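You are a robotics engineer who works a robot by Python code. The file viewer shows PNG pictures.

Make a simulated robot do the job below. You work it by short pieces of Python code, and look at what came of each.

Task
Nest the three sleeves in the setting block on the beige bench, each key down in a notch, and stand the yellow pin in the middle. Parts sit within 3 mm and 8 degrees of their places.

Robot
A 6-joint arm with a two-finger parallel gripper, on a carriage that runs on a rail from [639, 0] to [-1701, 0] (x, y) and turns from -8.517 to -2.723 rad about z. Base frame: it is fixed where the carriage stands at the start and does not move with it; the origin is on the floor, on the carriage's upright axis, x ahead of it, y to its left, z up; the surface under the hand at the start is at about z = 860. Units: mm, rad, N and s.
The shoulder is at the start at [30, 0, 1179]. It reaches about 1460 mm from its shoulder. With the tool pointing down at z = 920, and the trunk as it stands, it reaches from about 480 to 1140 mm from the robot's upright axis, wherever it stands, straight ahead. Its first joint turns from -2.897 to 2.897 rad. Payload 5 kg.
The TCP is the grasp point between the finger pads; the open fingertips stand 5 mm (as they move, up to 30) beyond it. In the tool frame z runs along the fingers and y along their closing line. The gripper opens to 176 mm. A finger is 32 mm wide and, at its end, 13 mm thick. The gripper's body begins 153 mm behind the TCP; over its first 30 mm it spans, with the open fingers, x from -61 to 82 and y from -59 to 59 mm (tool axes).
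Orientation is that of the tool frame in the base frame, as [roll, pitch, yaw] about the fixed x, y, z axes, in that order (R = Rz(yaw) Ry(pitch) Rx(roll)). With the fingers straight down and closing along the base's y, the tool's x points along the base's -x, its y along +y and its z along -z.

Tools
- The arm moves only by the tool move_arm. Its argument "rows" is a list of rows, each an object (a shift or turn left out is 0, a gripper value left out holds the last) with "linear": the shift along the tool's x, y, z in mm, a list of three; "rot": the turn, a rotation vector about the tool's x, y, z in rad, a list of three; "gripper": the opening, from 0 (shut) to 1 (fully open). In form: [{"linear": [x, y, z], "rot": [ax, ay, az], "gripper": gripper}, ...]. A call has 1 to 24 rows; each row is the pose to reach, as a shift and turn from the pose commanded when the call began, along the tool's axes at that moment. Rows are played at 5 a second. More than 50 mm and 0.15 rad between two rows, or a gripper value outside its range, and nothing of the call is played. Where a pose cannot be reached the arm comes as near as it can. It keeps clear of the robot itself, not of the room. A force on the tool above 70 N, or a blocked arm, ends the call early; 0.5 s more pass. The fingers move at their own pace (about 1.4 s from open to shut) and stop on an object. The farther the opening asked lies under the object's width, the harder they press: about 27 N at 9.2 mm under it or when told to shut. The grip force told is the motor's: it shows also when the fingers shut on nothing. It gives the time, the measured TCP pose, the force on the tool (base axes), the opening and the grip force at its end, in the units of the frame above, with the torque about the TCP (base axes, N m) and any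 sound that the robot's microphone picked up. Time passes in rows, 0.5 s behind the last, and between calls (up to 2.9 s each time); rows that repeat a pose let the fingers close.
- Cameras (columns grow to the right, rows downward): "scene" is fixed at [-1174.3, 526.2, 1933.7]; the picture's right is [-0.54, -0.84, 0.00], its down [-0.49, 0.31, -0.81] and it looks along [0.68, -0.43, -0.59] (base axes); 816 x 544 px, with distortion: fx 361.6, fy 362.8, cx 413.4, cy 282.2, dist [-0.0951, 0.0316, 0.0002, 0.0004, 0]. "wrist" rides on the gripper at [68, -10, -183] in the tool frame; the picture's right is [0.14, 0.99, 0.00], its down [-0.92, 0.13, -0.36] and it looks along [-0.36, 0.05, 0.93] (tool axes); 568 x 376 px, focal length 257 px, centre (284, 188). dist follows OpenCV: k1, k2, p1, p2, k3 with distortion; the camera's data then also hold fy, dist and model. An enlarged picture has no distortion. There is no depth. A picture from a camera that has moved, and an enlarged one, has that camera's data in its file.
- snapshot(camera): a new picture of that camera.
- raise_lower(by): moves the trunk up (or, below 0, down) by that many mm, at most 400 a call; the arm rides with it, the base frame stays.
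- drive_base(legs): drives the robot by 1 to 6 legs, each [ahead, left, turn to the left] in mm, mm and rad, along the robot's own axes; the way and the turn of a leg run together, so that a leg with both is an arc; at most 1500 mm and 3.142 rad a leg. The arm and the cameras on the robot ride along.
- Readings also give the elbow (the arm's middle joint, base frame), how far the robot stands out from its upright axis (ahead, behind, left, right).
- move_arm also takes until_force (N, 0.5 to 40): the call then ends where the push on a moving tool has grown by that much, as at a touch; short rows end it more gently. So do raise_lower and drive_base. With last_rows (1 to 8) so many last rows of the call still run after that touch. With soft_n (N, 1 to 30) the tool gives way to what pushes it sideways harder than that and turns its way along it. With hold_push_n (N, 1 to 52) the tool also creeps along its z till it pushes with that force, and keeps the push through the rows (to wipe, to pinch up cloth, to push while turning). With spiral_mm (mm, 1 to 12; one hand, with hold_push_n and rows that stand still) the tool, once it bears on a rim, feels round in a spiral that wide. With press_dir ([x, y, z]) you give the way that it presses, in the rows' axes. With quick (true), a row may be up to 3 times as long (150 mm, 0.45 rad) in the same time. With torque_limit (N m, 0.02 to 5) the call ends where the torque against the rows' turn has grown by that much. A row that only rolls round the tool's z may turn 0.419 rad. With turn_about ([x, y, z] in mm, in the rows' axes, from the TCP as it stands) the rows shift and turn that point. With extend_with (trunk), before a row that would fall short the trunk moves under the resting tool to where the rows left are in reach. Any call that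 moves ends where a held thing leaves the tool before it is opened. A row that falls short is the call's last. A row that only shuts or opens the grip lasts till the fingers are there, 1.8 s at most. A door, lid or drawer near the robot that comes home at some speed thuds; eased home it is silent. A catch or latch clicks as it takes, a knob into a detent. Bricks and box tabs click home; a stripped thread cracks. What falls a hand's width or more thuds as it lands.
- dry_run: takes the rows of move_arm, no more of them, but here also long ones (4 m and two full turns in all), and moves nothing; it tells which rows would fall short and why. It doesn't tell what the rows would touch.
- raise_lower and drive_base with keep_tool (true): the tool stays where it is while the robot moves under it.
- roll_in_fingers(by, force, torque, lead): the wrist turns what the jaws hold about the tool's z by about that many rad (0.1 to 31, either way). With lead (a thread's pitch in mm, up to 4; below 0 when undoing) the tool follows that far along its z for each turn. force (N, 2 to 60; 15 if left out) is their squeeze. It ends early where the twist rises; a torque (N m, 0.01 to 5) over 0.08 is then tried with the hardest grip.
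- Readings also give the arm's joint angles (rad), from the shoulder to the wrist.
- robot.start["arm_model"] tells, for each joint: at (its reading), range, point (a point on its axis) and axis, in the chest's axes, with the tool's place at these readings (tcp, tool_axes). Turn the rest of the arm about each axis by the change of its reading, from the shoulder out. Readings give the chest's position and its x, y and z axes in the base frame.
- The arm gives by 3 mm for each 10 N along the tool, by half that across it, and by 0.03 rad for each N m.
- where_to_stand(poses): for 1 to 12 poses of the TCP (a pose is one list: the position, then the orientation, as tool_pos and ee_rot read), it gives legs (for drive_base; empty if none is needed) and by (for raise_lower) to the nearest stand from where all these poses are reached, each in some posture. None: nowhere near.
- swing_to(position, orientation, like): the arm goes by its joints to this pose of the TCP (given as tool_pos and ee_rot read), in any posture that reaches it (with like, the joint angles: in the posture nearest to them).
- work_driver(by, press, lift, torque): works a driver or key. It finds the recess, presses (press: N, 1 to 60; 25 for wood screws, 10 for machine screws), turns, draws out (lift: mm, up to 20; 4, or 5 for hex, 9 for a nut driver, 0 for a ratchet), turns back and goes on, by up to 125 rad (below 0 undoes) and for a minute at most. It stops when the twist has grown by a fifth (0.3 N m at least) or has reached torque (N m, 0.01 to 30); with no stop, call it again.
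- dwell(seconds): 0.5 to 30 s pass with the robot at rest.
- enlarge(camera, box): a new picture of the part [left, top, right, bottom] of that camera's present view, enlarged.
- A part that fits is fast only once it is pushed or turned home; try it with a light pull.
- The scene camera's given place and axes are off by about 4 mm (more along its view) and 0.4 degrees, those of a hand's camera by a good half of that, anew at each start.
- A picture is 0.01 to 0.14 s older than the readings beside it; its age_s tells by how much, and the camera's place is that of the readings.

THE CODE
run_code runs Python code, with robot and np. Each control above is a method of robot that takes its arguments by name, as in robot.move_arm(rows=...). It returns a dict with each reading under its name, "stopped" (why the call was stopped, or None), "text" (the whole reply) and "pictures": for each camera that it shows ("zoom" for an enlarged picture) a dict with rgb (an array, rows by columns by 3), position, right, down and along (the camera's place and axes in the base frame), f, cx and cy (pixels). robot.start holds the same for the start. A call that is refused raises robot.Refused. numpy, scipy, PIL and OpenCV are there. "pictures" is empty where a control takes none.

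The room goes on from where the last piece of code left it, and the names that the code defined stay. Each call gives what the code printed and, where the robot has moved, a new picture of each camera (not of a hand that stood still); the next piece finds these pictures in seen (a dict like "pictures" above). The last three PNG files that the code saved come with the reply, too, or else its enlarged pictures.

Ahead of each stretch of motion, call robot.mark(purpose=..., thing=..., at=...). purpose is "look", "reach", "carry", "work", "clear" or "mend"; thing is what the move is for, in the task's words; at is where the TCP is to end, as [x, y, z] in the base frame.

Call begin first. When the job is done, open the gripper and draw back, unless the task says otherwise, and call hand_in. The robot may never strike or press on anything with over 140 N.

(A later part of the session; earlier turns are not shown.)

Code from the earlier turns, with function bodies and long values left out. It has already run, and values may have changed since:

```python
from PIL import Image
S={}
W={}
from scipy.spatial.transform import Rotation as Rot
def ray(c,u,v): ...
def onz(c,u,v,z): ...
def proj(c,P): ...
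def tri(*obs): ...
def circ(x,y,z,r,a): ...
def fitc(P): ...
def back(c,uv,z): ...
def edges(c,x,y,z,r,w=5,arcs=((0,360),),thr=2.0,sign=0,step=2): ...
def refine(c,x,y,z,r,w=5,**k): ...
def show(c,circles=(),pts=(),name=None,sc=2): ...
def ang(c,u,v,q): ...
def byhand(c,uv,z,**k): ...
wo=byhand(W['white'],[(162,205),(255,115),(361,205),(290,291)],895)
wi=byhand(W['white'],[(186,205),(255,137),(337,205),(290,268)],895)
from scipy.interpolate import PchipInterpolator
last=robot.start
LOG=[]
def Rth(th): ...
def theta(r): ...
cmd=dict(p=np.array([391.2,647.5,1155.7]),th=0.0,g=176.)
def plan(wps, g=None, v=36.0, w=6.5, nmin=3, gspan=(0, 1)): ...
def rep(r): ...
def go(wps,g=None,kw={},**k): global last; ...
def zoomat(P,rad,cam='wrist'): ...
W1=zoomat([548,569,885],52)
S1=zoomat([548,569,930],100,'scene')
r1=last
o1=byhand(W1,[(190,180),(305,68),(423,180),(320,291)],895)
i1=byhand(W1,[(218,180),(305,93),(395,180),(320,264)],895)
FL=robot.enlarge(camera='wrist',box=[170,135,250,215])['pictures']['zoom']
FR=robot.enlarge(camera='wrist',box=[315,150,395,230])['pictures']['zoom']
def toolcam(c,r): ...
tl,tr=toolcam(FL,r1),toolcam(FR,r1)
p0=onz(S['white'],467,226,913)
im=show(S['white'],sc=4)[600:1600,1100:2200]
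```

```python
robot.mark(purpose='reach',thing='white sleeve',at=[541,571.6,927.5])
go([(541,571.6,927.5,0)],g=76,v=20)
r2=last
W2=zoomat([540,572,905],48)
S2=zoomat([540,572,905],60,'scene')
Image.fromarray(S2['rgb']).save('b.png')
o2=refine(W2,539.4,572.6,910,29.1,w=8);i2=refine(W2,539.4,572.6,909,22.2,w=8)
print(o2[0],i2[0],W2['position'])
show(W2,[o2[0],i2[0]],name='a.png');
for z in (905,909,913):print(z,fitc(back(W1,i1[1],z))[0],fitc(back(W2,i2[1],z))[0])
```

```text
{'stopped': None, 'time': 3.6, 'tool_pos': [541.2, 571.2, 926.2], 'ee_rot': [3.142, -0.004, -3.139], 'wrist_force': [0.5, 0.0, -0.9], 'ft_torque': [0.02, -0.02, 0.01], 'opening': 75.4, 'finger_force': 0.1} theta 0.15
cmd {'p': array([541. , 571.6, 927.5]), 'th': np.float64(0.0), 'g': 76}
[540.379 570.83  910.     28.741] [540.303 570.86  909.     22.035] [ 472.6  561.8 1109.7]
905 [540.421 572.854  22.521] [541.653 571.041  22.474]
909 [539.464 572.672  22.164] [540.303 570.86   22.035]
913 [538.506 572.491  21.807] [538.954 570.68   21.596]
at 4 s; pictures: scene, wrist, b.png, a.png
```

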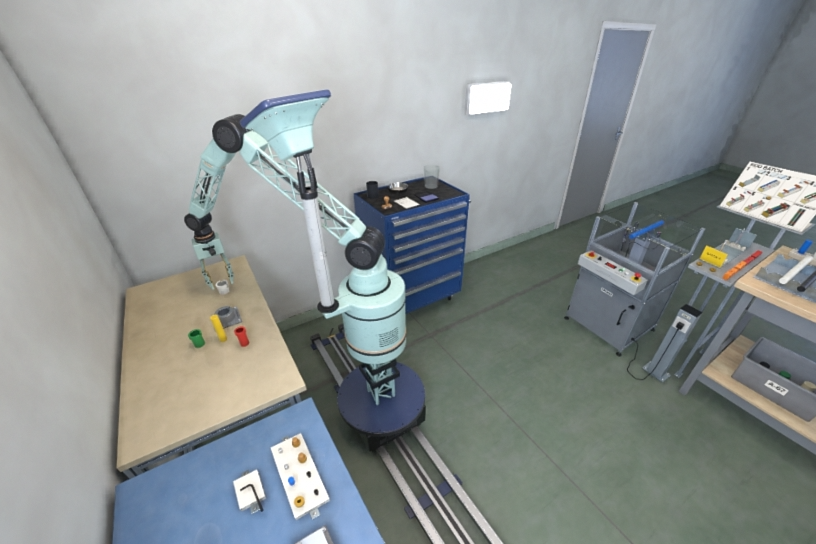

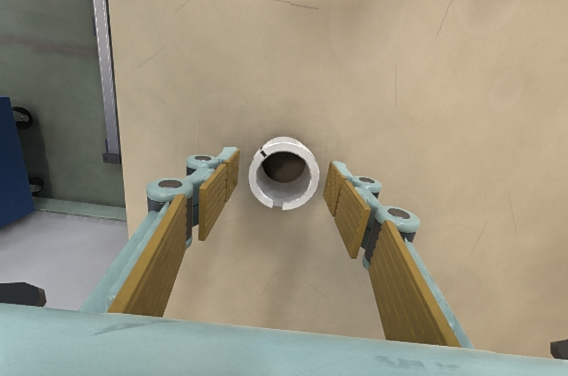

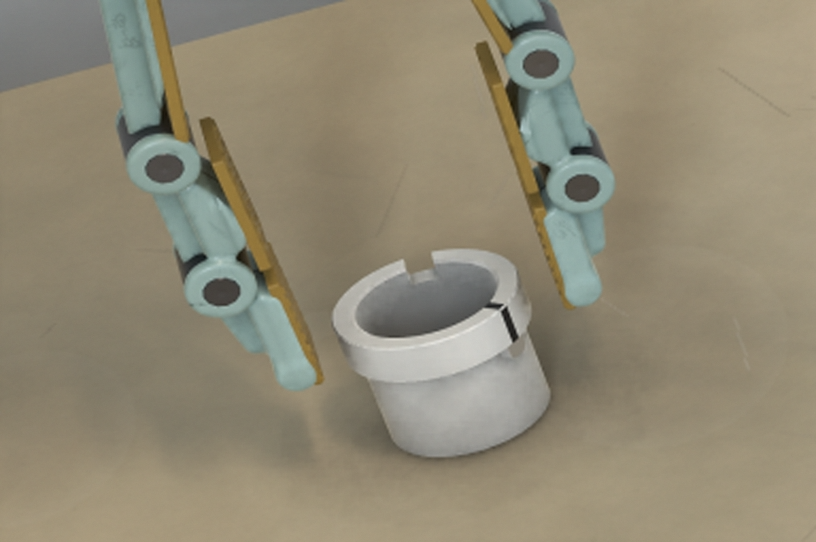

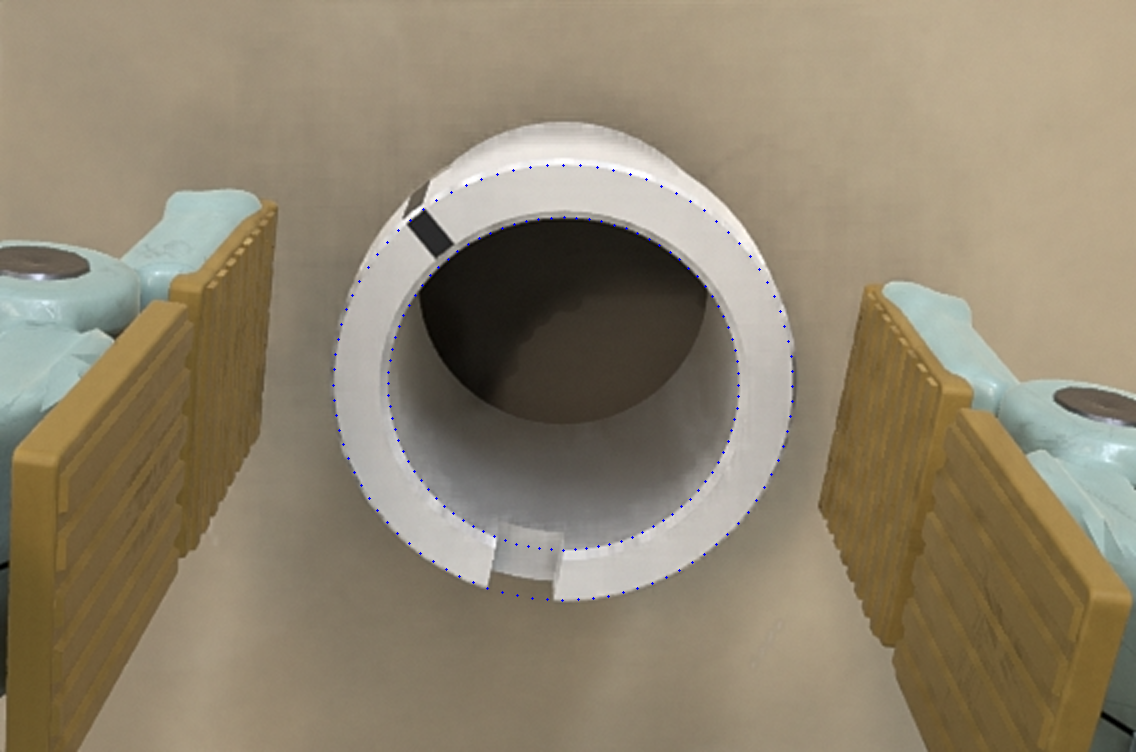

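```python
def grip(g):
    global last
    last=robot.move_arm(rows=[dict(gripper=g/176)]);cmd['g']=g;LOG.append(last);rep(last);return last
r3=grip(44)
W3=zoomat([540,572,905],48)
S3=zoomat([540,572,905],60,'scene')
Image.fromarray(S3['rgb']).save('b.png')
o3=refine(W3,540.4,570.8,910,28.8,w=6);i3=refine(W3,540.3,570.8,909,22.05,w=6)
print(o3[0],i3[0],W3['position'])
show(W3,[o3[0],i3[0]],name='a.png');
```

```text
{'stopped': None, 'time': 4.5, 'tool_pos': [541.1, 571.2, 926.4], 'ee_rot': [3.142, -0.004, -3.139], 'wrist_force': [0.6, -1.1, 0.0], 'ft_torque': [0.0, -0.02, 0.02], 'opening': 59.0, 'finger_force': 26.6} theta 0.15
[540.564 569.767 910.     28.742] [540.487 569.794 909.     22.052] [ 472.5  561.6 1109.8]
at 4 s; pictures: scene, wrist, b.png, a.png
```

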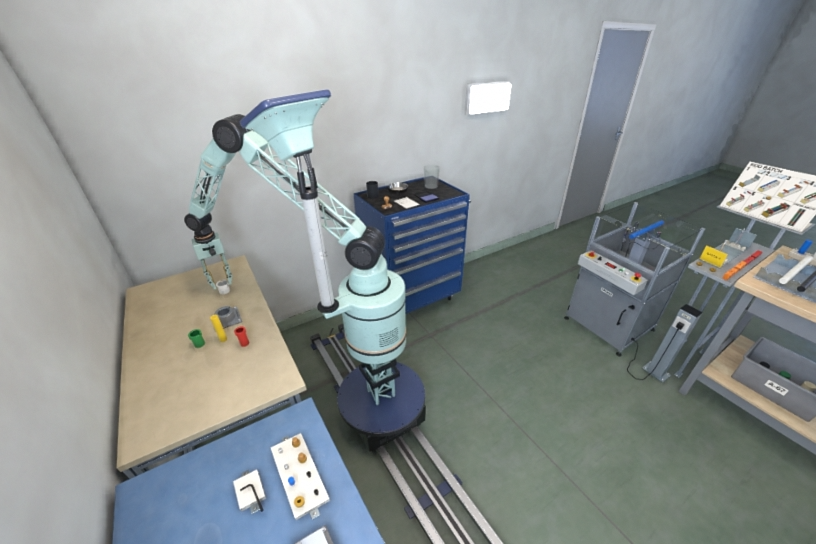

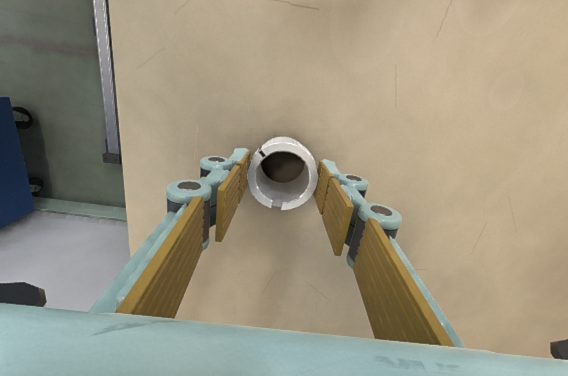

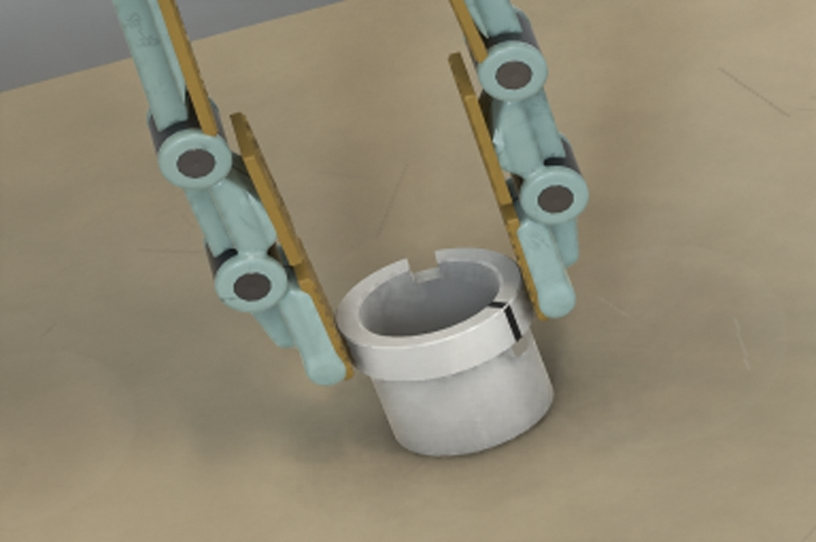

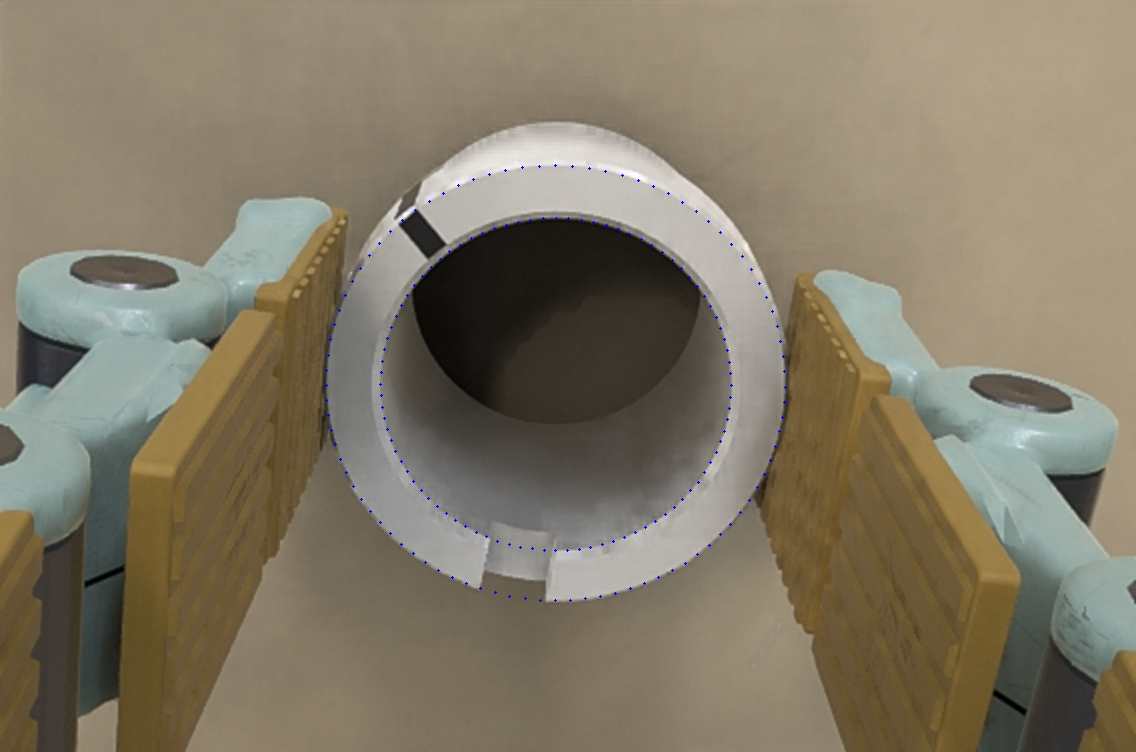

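```python
print('key',ang(W3,422.5/2,234/2,o3[0]),'notch',ang(W3,481/2,588/2,o3[0]),ang(W3,546/2,601/2,o3[0]))
robot.mark(purpose='carry',thing='white sleeve',at=[309,599.5,940])
go([(539,572,960,2),(470,580,1000,22),(309,600,997,72)])
r4=last
W4=zoomat([309,600,945],55)
S4=zoomat([309,600,935],70,'scene')
Image.fromarray(S4['rgb']).save('b.png')
show(W4,[(308.9,599.5,908,38.85)],name='a.png');
```

```text
key (-133.6, 25.8) notch (-11.6, 28.8) (5.8, 29.0)
{'stopped': None, 'time': 7.7, 'tool_pos': [308.7, 600.5, 996.6], 'ee_rot': [-3.139, 0.0, -1.882], 'wrist_force': [-1.0, 0.2, 0.7], 'ft_torque': [0.0, 0.0, 0.0], 'opening': 59.0, 'finger_force': 26.1} theta 72.17
cmd {'p': array([309., 600., 997.]), 'th': np.float64(72.0), 'g': 44}
at 8 s; pictures: scene, wrist, b.png, a.png
```

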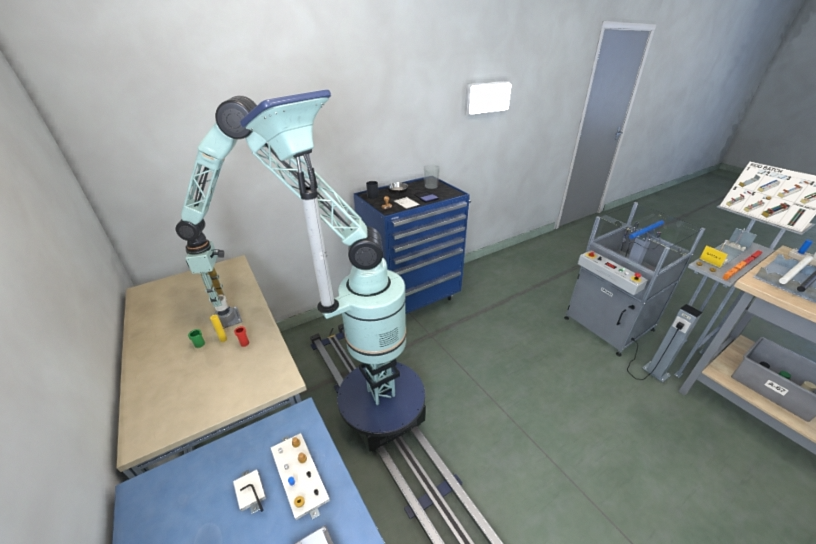

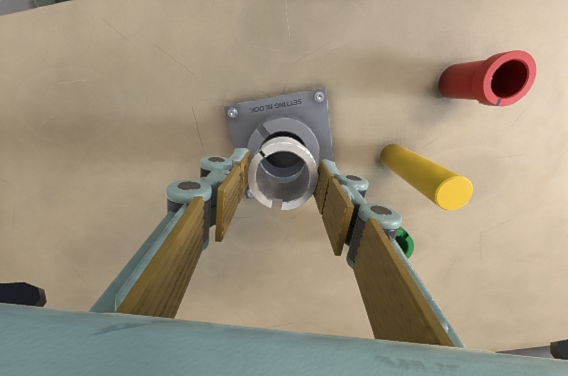

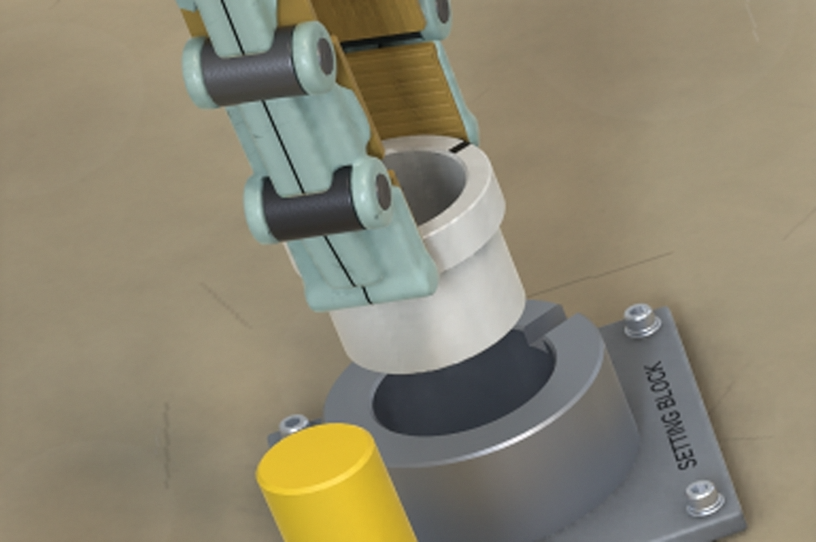

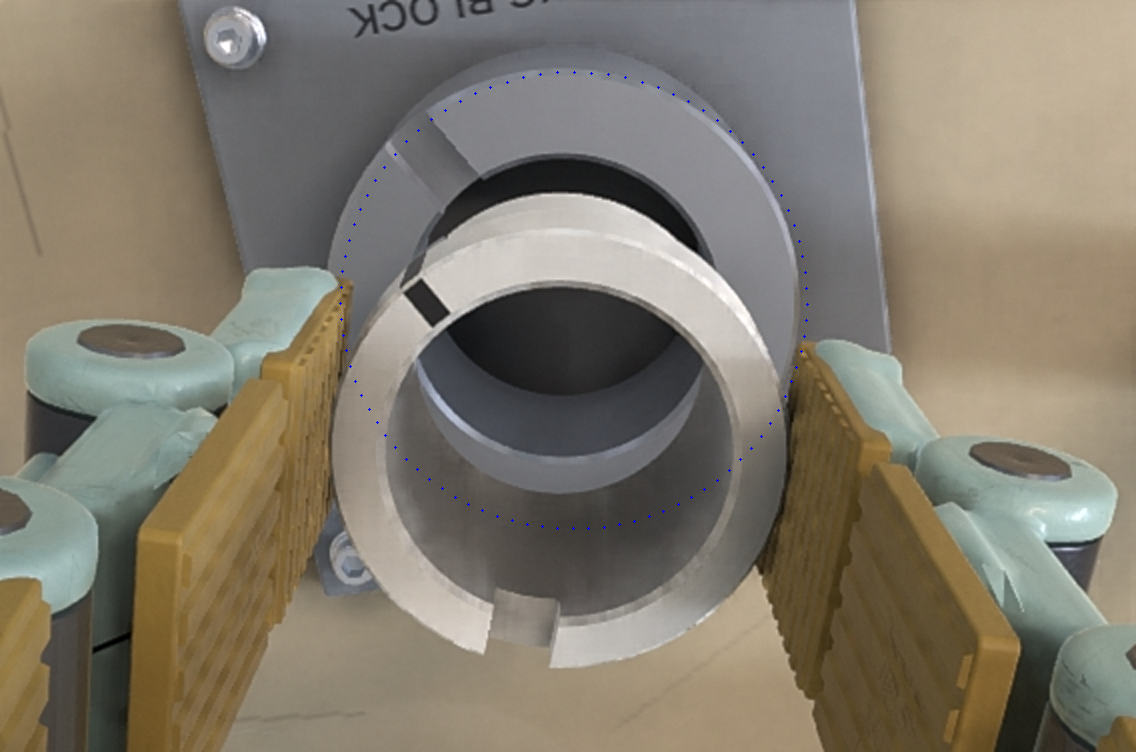

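```python
W4b=zoomat([309,600,935],42)
W4r=robot.enlarge(camera='wrist',box=[432,42,545,115])['pictures']['zoom']
W4p=robot.enlarge(camera='wrist',box=[370,135,485,218])['pictures']['zoom']
print(W4b['position'])
si=refine(W4b,309.5,599.5,979.2,22.05,w=10);print('sleeve top',si[0],si[2])
sb=refine(W4b,309.5,599.5,930.2,22.05,w=8,arcs=((72-70,72+80),));print('sleeve bottom',sb[0],sb[2])
sb3=refine(W3,540.5,569.8,860,22.05,w=8,arcs=((-70,80),));print('sleeve bottom at pick',sb3[0],sb3[2])
e1=edges(W4b,310,598.7,907,25.2,w=7,arcs=((200,285),))
e2=edges(W4b,310,598.7,907,25.2,w=7,arcs=((20,130),),sign=1)
for z in (903,907,911): print(z,fitc(back(W4b,np.vstack([e1,e2]),z)))
bb=refine(W4b,310,598.7,868,25.2,w=8,arcs=((30,125),));print('floor',bb[0])
show(W4b,[si[0],sb[0]],[e1,e2,bb[1]],name='a.png',sc=3)
Image.fromarray(np.vstack([show(W4r),show(W4p)])).save('b.png')
print(tri((W4,234/2,40/2),(W['block'],155,297)),tri((W4,428/2,111/2),(W['block'],180,220)),tri((W4,388/2,145/2),(W['block'],191,239)))
```

```text
[ 297.7  532.5 1180.4]
sleeve top [311.026 600.462 979.2    22.156] 0.017073423173961544
sleeve bottom [310.69  602.739 930.2    20.454] 0.10809091614738975
sleeve bottom at pick [540.759 569.547 860.     22.105] 0.02074381401087777
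903 (array([310.829, 600.107,  26.331]), np.float64(0.05924338605857926))
907 (array([310.64 , 599.132,  25.952]), np.float64(0.05857281823492677))
911 (array([310.45 , 598.157,  25.572]), np.float64(0.05780756281564514))
floor [311.053 600.105 868.     25.702]
(array([360.025, 549.165, 877.234]), [0.35, 0.35]) (array([325.11 , 563.656, 907.952]), [1.07, 1.07]) (array([332.514, 568.315, 905.249]), [1.48, 1.48])
at 8 s; pictures: a.png, b.png
```

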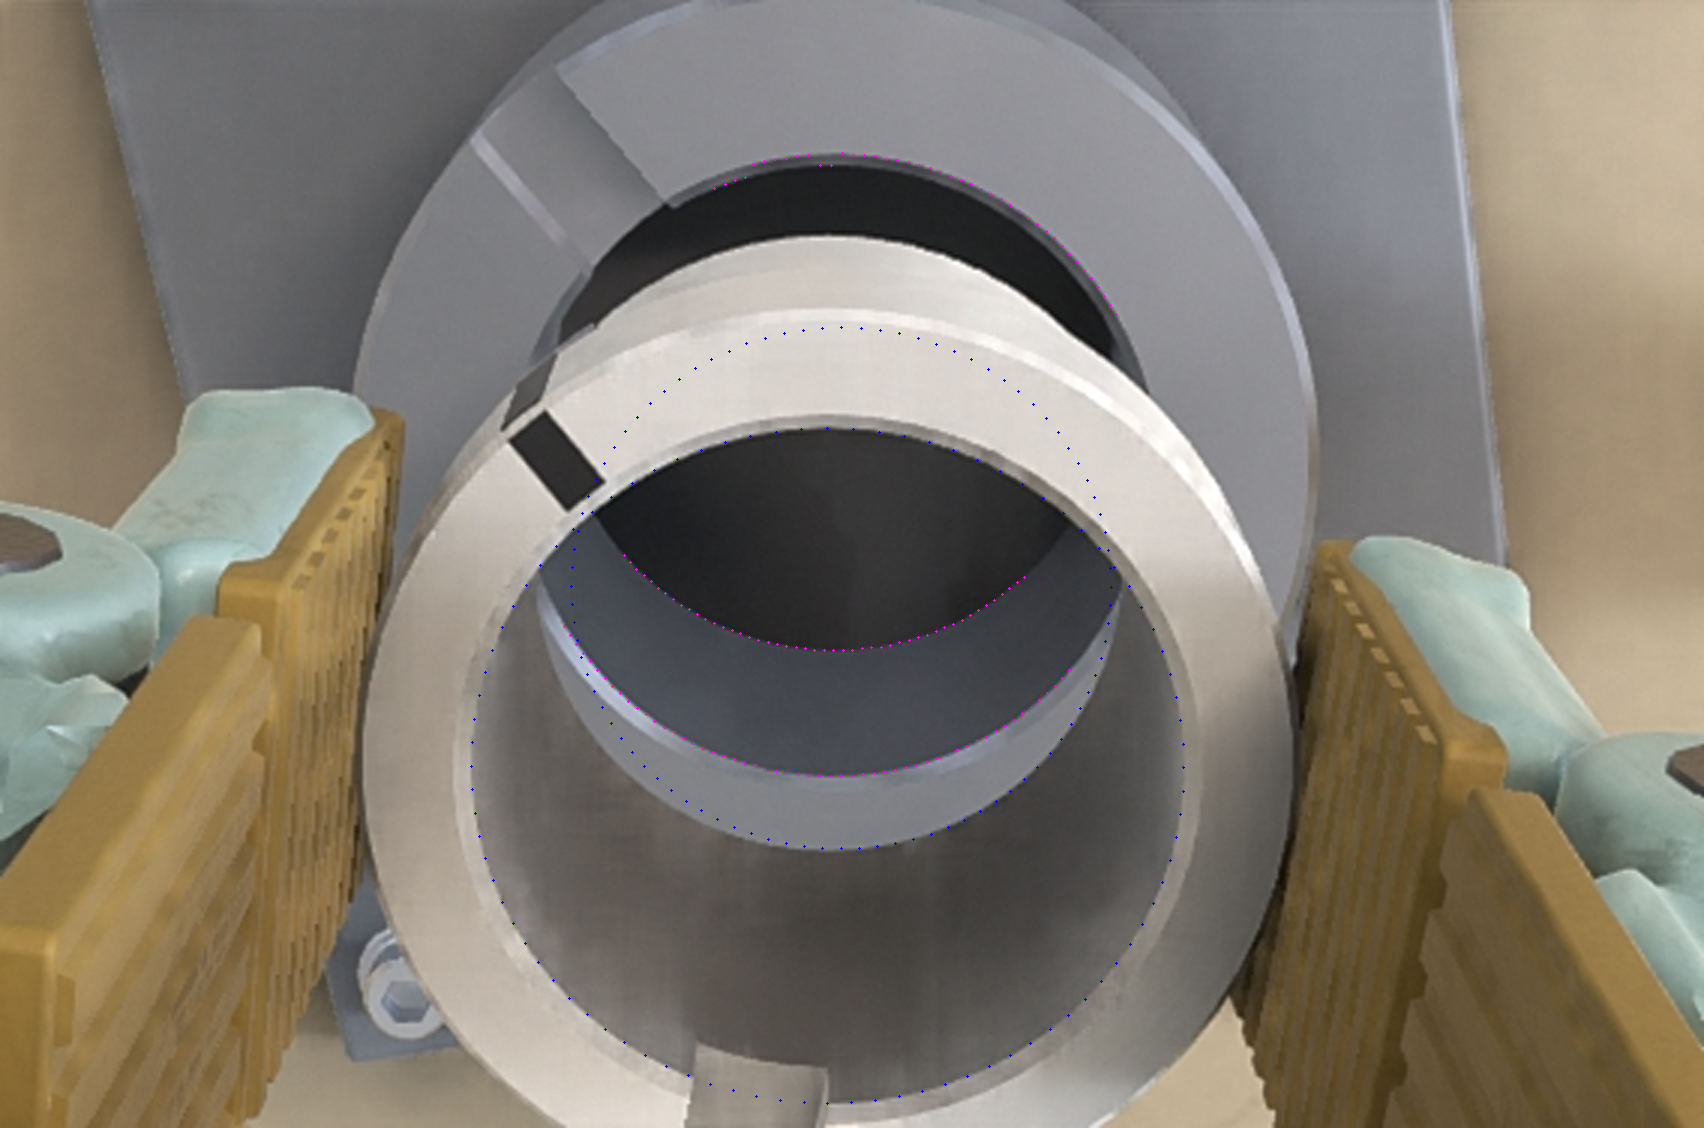

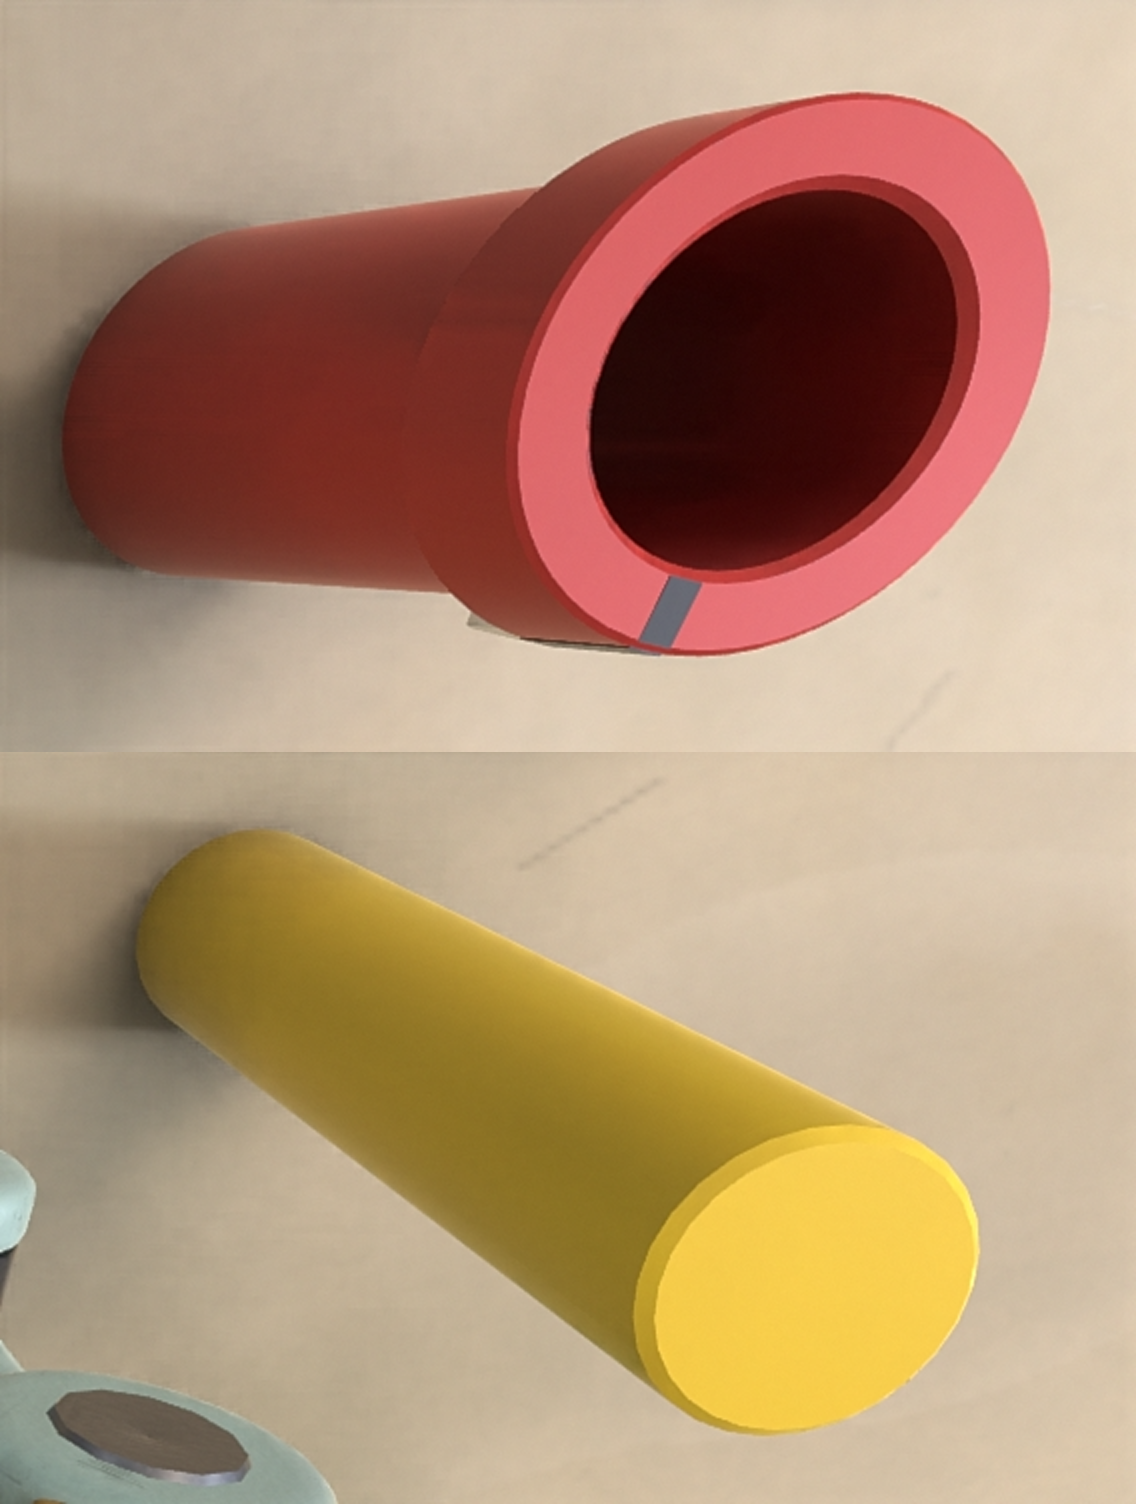

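```python
sb=byhand(W4b,np.array([(547,640),(640,777),(830,850),(1000,790),(1105,660)])/3,930.2,w=3,arcs=((10,135),));print('sleeve bottom',sb[0],sb[2])
so=byhand(W4b,np.array([(620,310),(720,255),(830,235),(950,262),(1050,320)])/3,931,w=3,arcs=((205,285),));print('sleeve bottom outer',so[0],so[2])
e1b=edges(W4b,310.85,599.9,905,25.5,w=2,arcs=((200,285),),sign=1)
e2b=edges(W4b,310.85,599.9,906,26.6,w=2.5,arcs=((20,130),),sign=-1,thr=1)
for z in (903,905,907): print(z,'lower',fitc(back(W4b,np.vstack([e1b,e2]),z)),'upper',fitc(back(W4b,np.vstack([e1,e2b]),z+1)))
B=np.array([310.9,600.1,906,26.6])
print('notch',[ang(W4b,u/3,v/3,B) for u,v in [(555,68),(470,143),(673,207),(583,272)]])
print('key',ang(W4b,556/3,460/3,si[0]+[0,0,1,0]))
for z in (930,935,940,945):
    q=byhand(W4r,np.array([(519,460),(860,99),(1048,290),(700,650),(700,160)])/2,z,w=3);print('red',q[0],ang(W4r,670/2,612/2,q[0]))
print('red foot',fitc(back(W4r,np.array([(200,240),(130,287),(80,365),(63,440),(80,515),(120,560)])/2,861)))
for z in (980,985,990,995):
    q=byhand(W4p,(np.array([(655,1310),(850,1143),(972,1250),(770,1430)])-[0,752])/2,z,w=3);print('pin',q[0])
print('pin foot',fitc(back(W4p,(np.array([(270,830),(210,840),(160,880),(137,945),(155,1003)])-[0,752])/2,861)))
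```

```text
sleeve bottom [311.368 600.953 930.2    22.25 ] 0.011632954783820537
sleeve bottom outer [311.328 600.965 931.     25.677] 0.011795007764058951
903 lower (array([311.041, 600.555,  25.902]), np.float64(0.018752588980980534)) upper (array([311.055, 600.58 ,  26.957]), np.float64(0.02527611616404002))
905 lower (array([310.944, 600.064,  25.715]), np.float64(0.0186174021907064)) upper (array([310.958, 600.088,  26.762]), np.float64(0.025094649231300892))
907 lower (array([310.848, 599.573,  25.528]), np.float64(0.018482215070404706)) upper (array([310.861, 599.595,  26.567]), np.float64(0.024912711163690204))
notch [(-66.8, 39.8), (-53.7, 39.8), (-70.5, 25.8), (-50.7, 26.5)]
key (-61.6, 26.0)
red [ 97.739 560.393 930.     22.586] (68.4, 19.7)
red [101.731 559.836 935.     22.136] (68.4, 19.3)
red [105.724 559.28  940.     21.685] (68.4, 18.9)
red [109.716 558.724 945.     21.235] (68.4, 18.5)
red foot (array([103.81 , 559.765,  18.837]), np.float64(0.03230037814624431))
pin [170.702 639.726 980.     14.484]
pin [173.87  637.051 985.     14.123]
pin [177.038 634.376 990.     13.762]
pin [180.207 631.702 995.     13.401]
pin foot (array([177.383, 634.45 ,  14.742]), np.float64(0.032276219004792495))
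at 8 s; pictures: none, as the robot has not moved
```

```python
robot.mark(purpose='carry',thing='white sleeve',at=[308.7,599.4,936])
r5=go([(308.65,599.4,984,73.3),(308.65,599.4,933,73.3)],v=8,kw=dict(until_force=9))
W5=zoomat([309,600,915],48)
S5=zoomat([309,600,915],70,'scene')
Image.fromarray(S5['rgb']).save('b.png')
show(W5,name='a.png');
```

```text
time: 11.1
tool_pos: [308.1, 599.9, 937.7]
ee_rot: [-3.141, 0.0, -1.865]
wrist_force: [0.0, -0.1, 0.1]
ft_torque: [0.01, -0.02, -0.02]
opening: 59.0
finger_force: 26.7
joint angles: [-1.136, 0.632, 0.0, 2.07, -0.002, 0.438, -0.14]
elbow: [209.5, 379.0, 1676.6]
joints allow a turn about the tool's z of: [3.142, -2.793]
trunk travel left (down, up): [-146.0, 204.0]
robot x, y, heading: [1.9, -2.8, -0.002]
stands out: [869.0, 1931.0, 669.0, 247.0]
chest position: [0.3, -0.6, 1178.5]
chest axes: [[1.0, 0.0001, 0.0], [-0.0001, 1.0, 0.0001], [0.0, -0.0001, 1.0]]
stopped in row 11: the force on the tool changed by as much as was asked; the commanded pose now lies on the row's line, as far along as the tool got
{'stopped': "stopped in row 11: the force on the tool changed by as much as was asked; the commanded pose now lies on the row's line, as far along as the tool got", 'time': 11.1, 'tool_pos': [308.1, 599.9, 937.7], 'ee_rot': [-3.141, 0.0, -1.865], 'wrist_force': [0.0, -0.1, 0.1], 'ft_torque': [0.01, -0.02, -0.02], 'opening': 59.0, 'finger_force': 26.7} theta 73.14
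cmd {'p': array([308.1, 599.9, 937.7]), 'th': np.float64(73.14337120810148), 'g': 44}
at 11 s; pictures: scene, wrist, b.png, a.png
```

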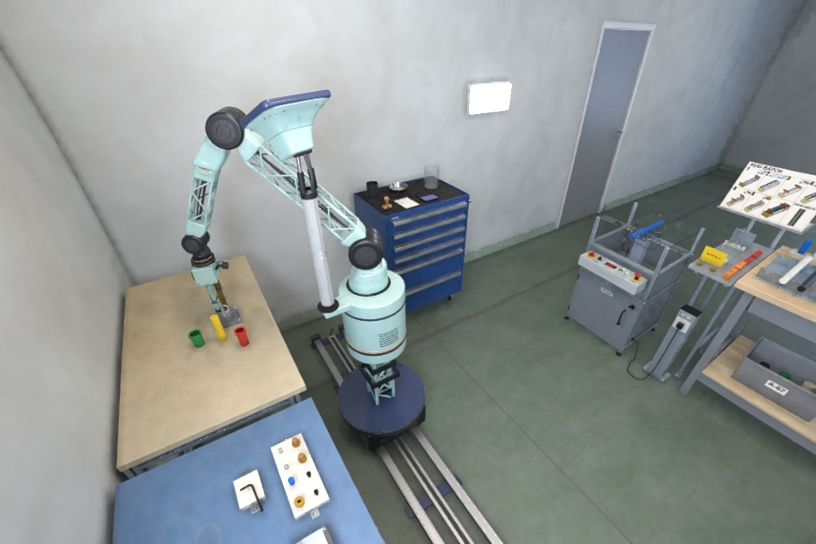

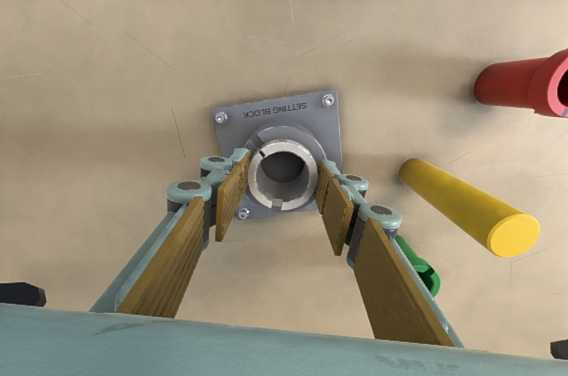

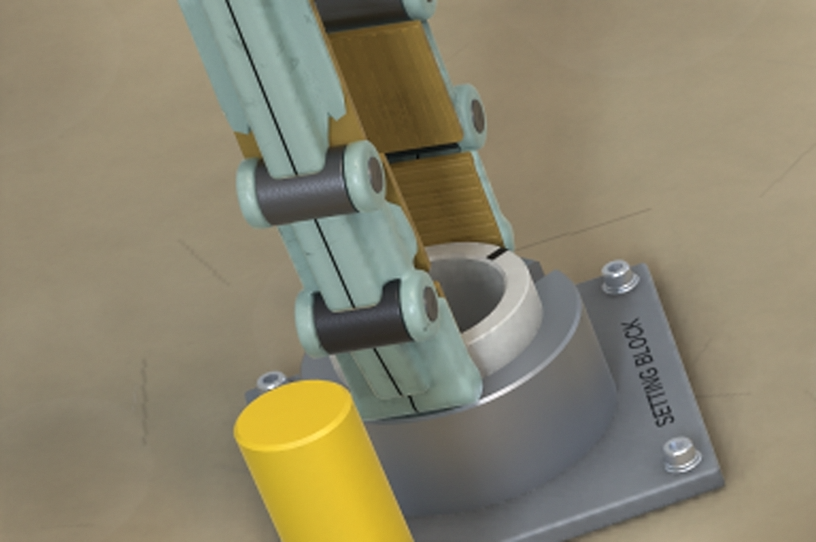

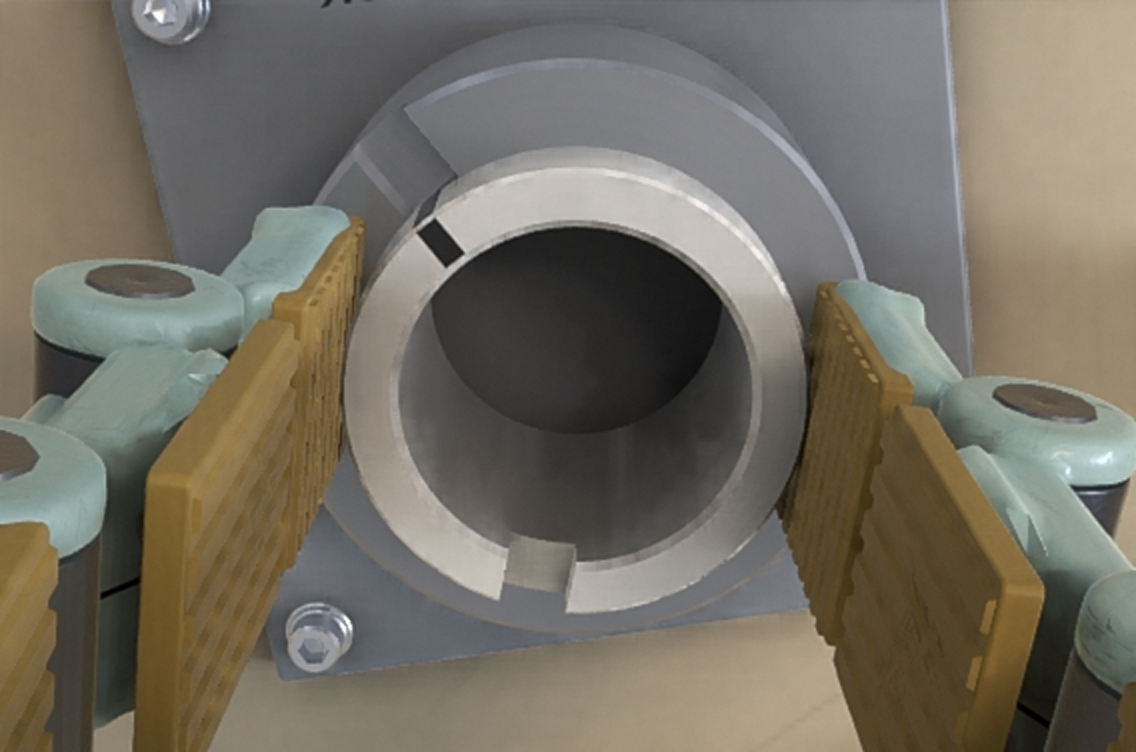

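```python
cmd['p']=np.array([308.65,599.4,938.0]);cmd['th']=73.3
g0=byhand(W['green'],[(190,20),(215,110),(290,149),(370,110),(412,15)],923,w=4);print(g0[0],ang(W['green'],337,163,g0[0]+[0,0,1,0]))
PIN=np.array([177.3,634.4])
def clear_of(Q,c,r,ztop,half=85,below=30):
    m=1e9
    for q in Q:
        if q[2]-below>ztop+10: continue
        d=Rth(q[3]).inv().apply([c[0]-q[0],c[1]-q[1],0]);m=min(m,np.hypot(max(0,abs(d[0])-24),max(0,abs(d[1])-half))-r)
    return round(m,1)
def release(g,z):
    global last
    rows,Q=plan([(*cmd['p'][:2],z,cmd['th'])],g,v=25)
    last=robot.move_arm(rows=[dict(gripper=g/176)]+rows);LOG.append(last)
    cmd['p']=Q[-1,:3].copy();cmd['g']=g;rep(last);return last
gx,gy=g0[0][:2]
robot.mark(purpose='clear',thing='white sleeve',at=[308.7,599.4,975])
r6=release(76,975)
W6=zoomat([309,600,915],48);S6=zoomat([309,600,905],60,'scene')
wps=[(282,685,995,68),(gx,gy,988,60)]
cl=clear_of(plan(wps)[1],PIN,15,990);print('clearance',cl)
if cl>25 and not r6['stopped']:
    robot.mark(purpose='reach',thing='green sleeve',at=[float(gx),float(gy),941.5])
    r7=go(wps,g=72)
    W7=zoomat([gx,gy,915],45)
    Image.fromarray(np.vstack([show(W6),show(W7)])).save('a.png')
Image.fromarray(S6['rgb']).save('b.png')
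```

```text
[201.471 728.787 923.     18.674] (29.3, 22.4)
{'stopped': None, 'time': 12.9, 'tool_pos': [308.4, 599.3, 974.4], 'ee_rot': [-3.141, 0.002, -1.865], 'wrist_force': [-0.3, -0.1, 0.4], 'ft_torque': [0.04, -0.01, 0.01], 'opening': 75.8, 'finger_force': 0.0} theta 73.14
clearance 24.2
at 13 s; pictures: scene, wrist, b.png
```

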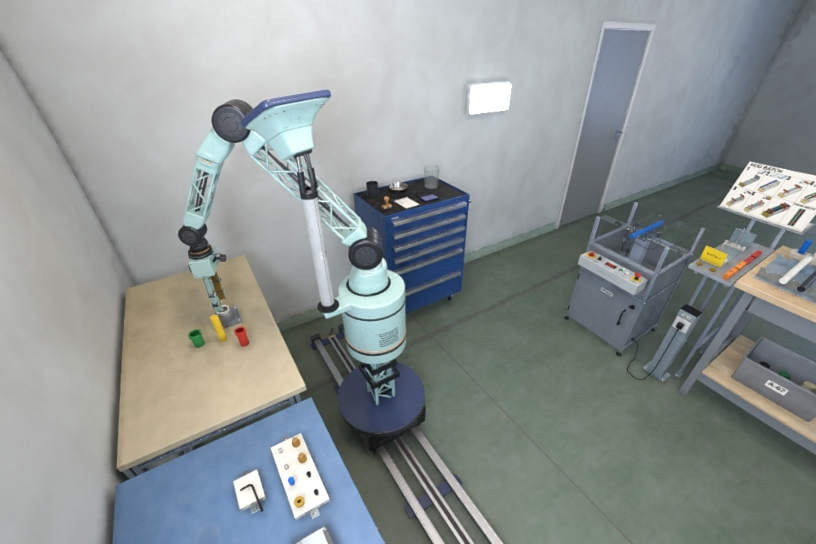

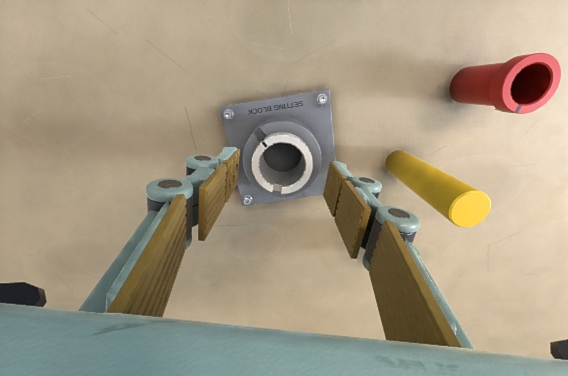

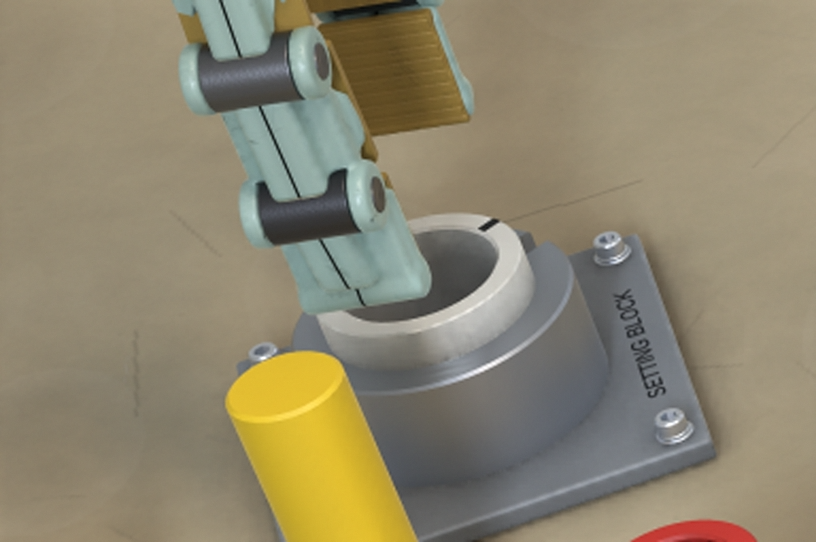

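```python
wps=[(292,690,995,68),(gx,gy,988,60)]
cl=clear_of(plan(wps)[1],PIN,15,990);print('clearance',cl);assert cl>25
robot.mark(purpose='reach',thing='green sleeve',at=[float(gx),float(gy),941.5])
r7=go(wps,g=72)
W7=zoomat([gx,gy,915],45)
gi=refine(W7,gx+1.5,gy,923,18.67,w=14);print(gi[0],gi[2],W7['position'])
w6=refine(W6,310.8,600,920,22.1,w=8);print(w6[0],w6[2])
Image.fromarray(np.vstack([show(W6,[w6[0]]),show(W7,[gi[0]])])).save('a.png')
```

```text
clearance 26.3
{'stopped': None, 'time': 15.0, 'tool_pos': [201.2, 728.2, 987.6], 'ee_rot': [-3.135, 0.0, -2.094], 'wrist_force': [-0.1, -0.4, -0.4], 'ft_torque': [0.08, 0.04, 0.0], 'opening': 72.0, 'finger_force': 0.1} theta 60.02
cmd {'p': array([201.471, 728.787, 988.   ]), 'th': np.float64(60.0), 'g': 72}
[201.821 730.104 923.     19.234] 0.20934268226787367 [ 174.4  665.9 1171.3]
[308.806 601.253 920.     22.048] 0.021260985330117776
at 15 s; pictures: scene, wrist, a.png
```

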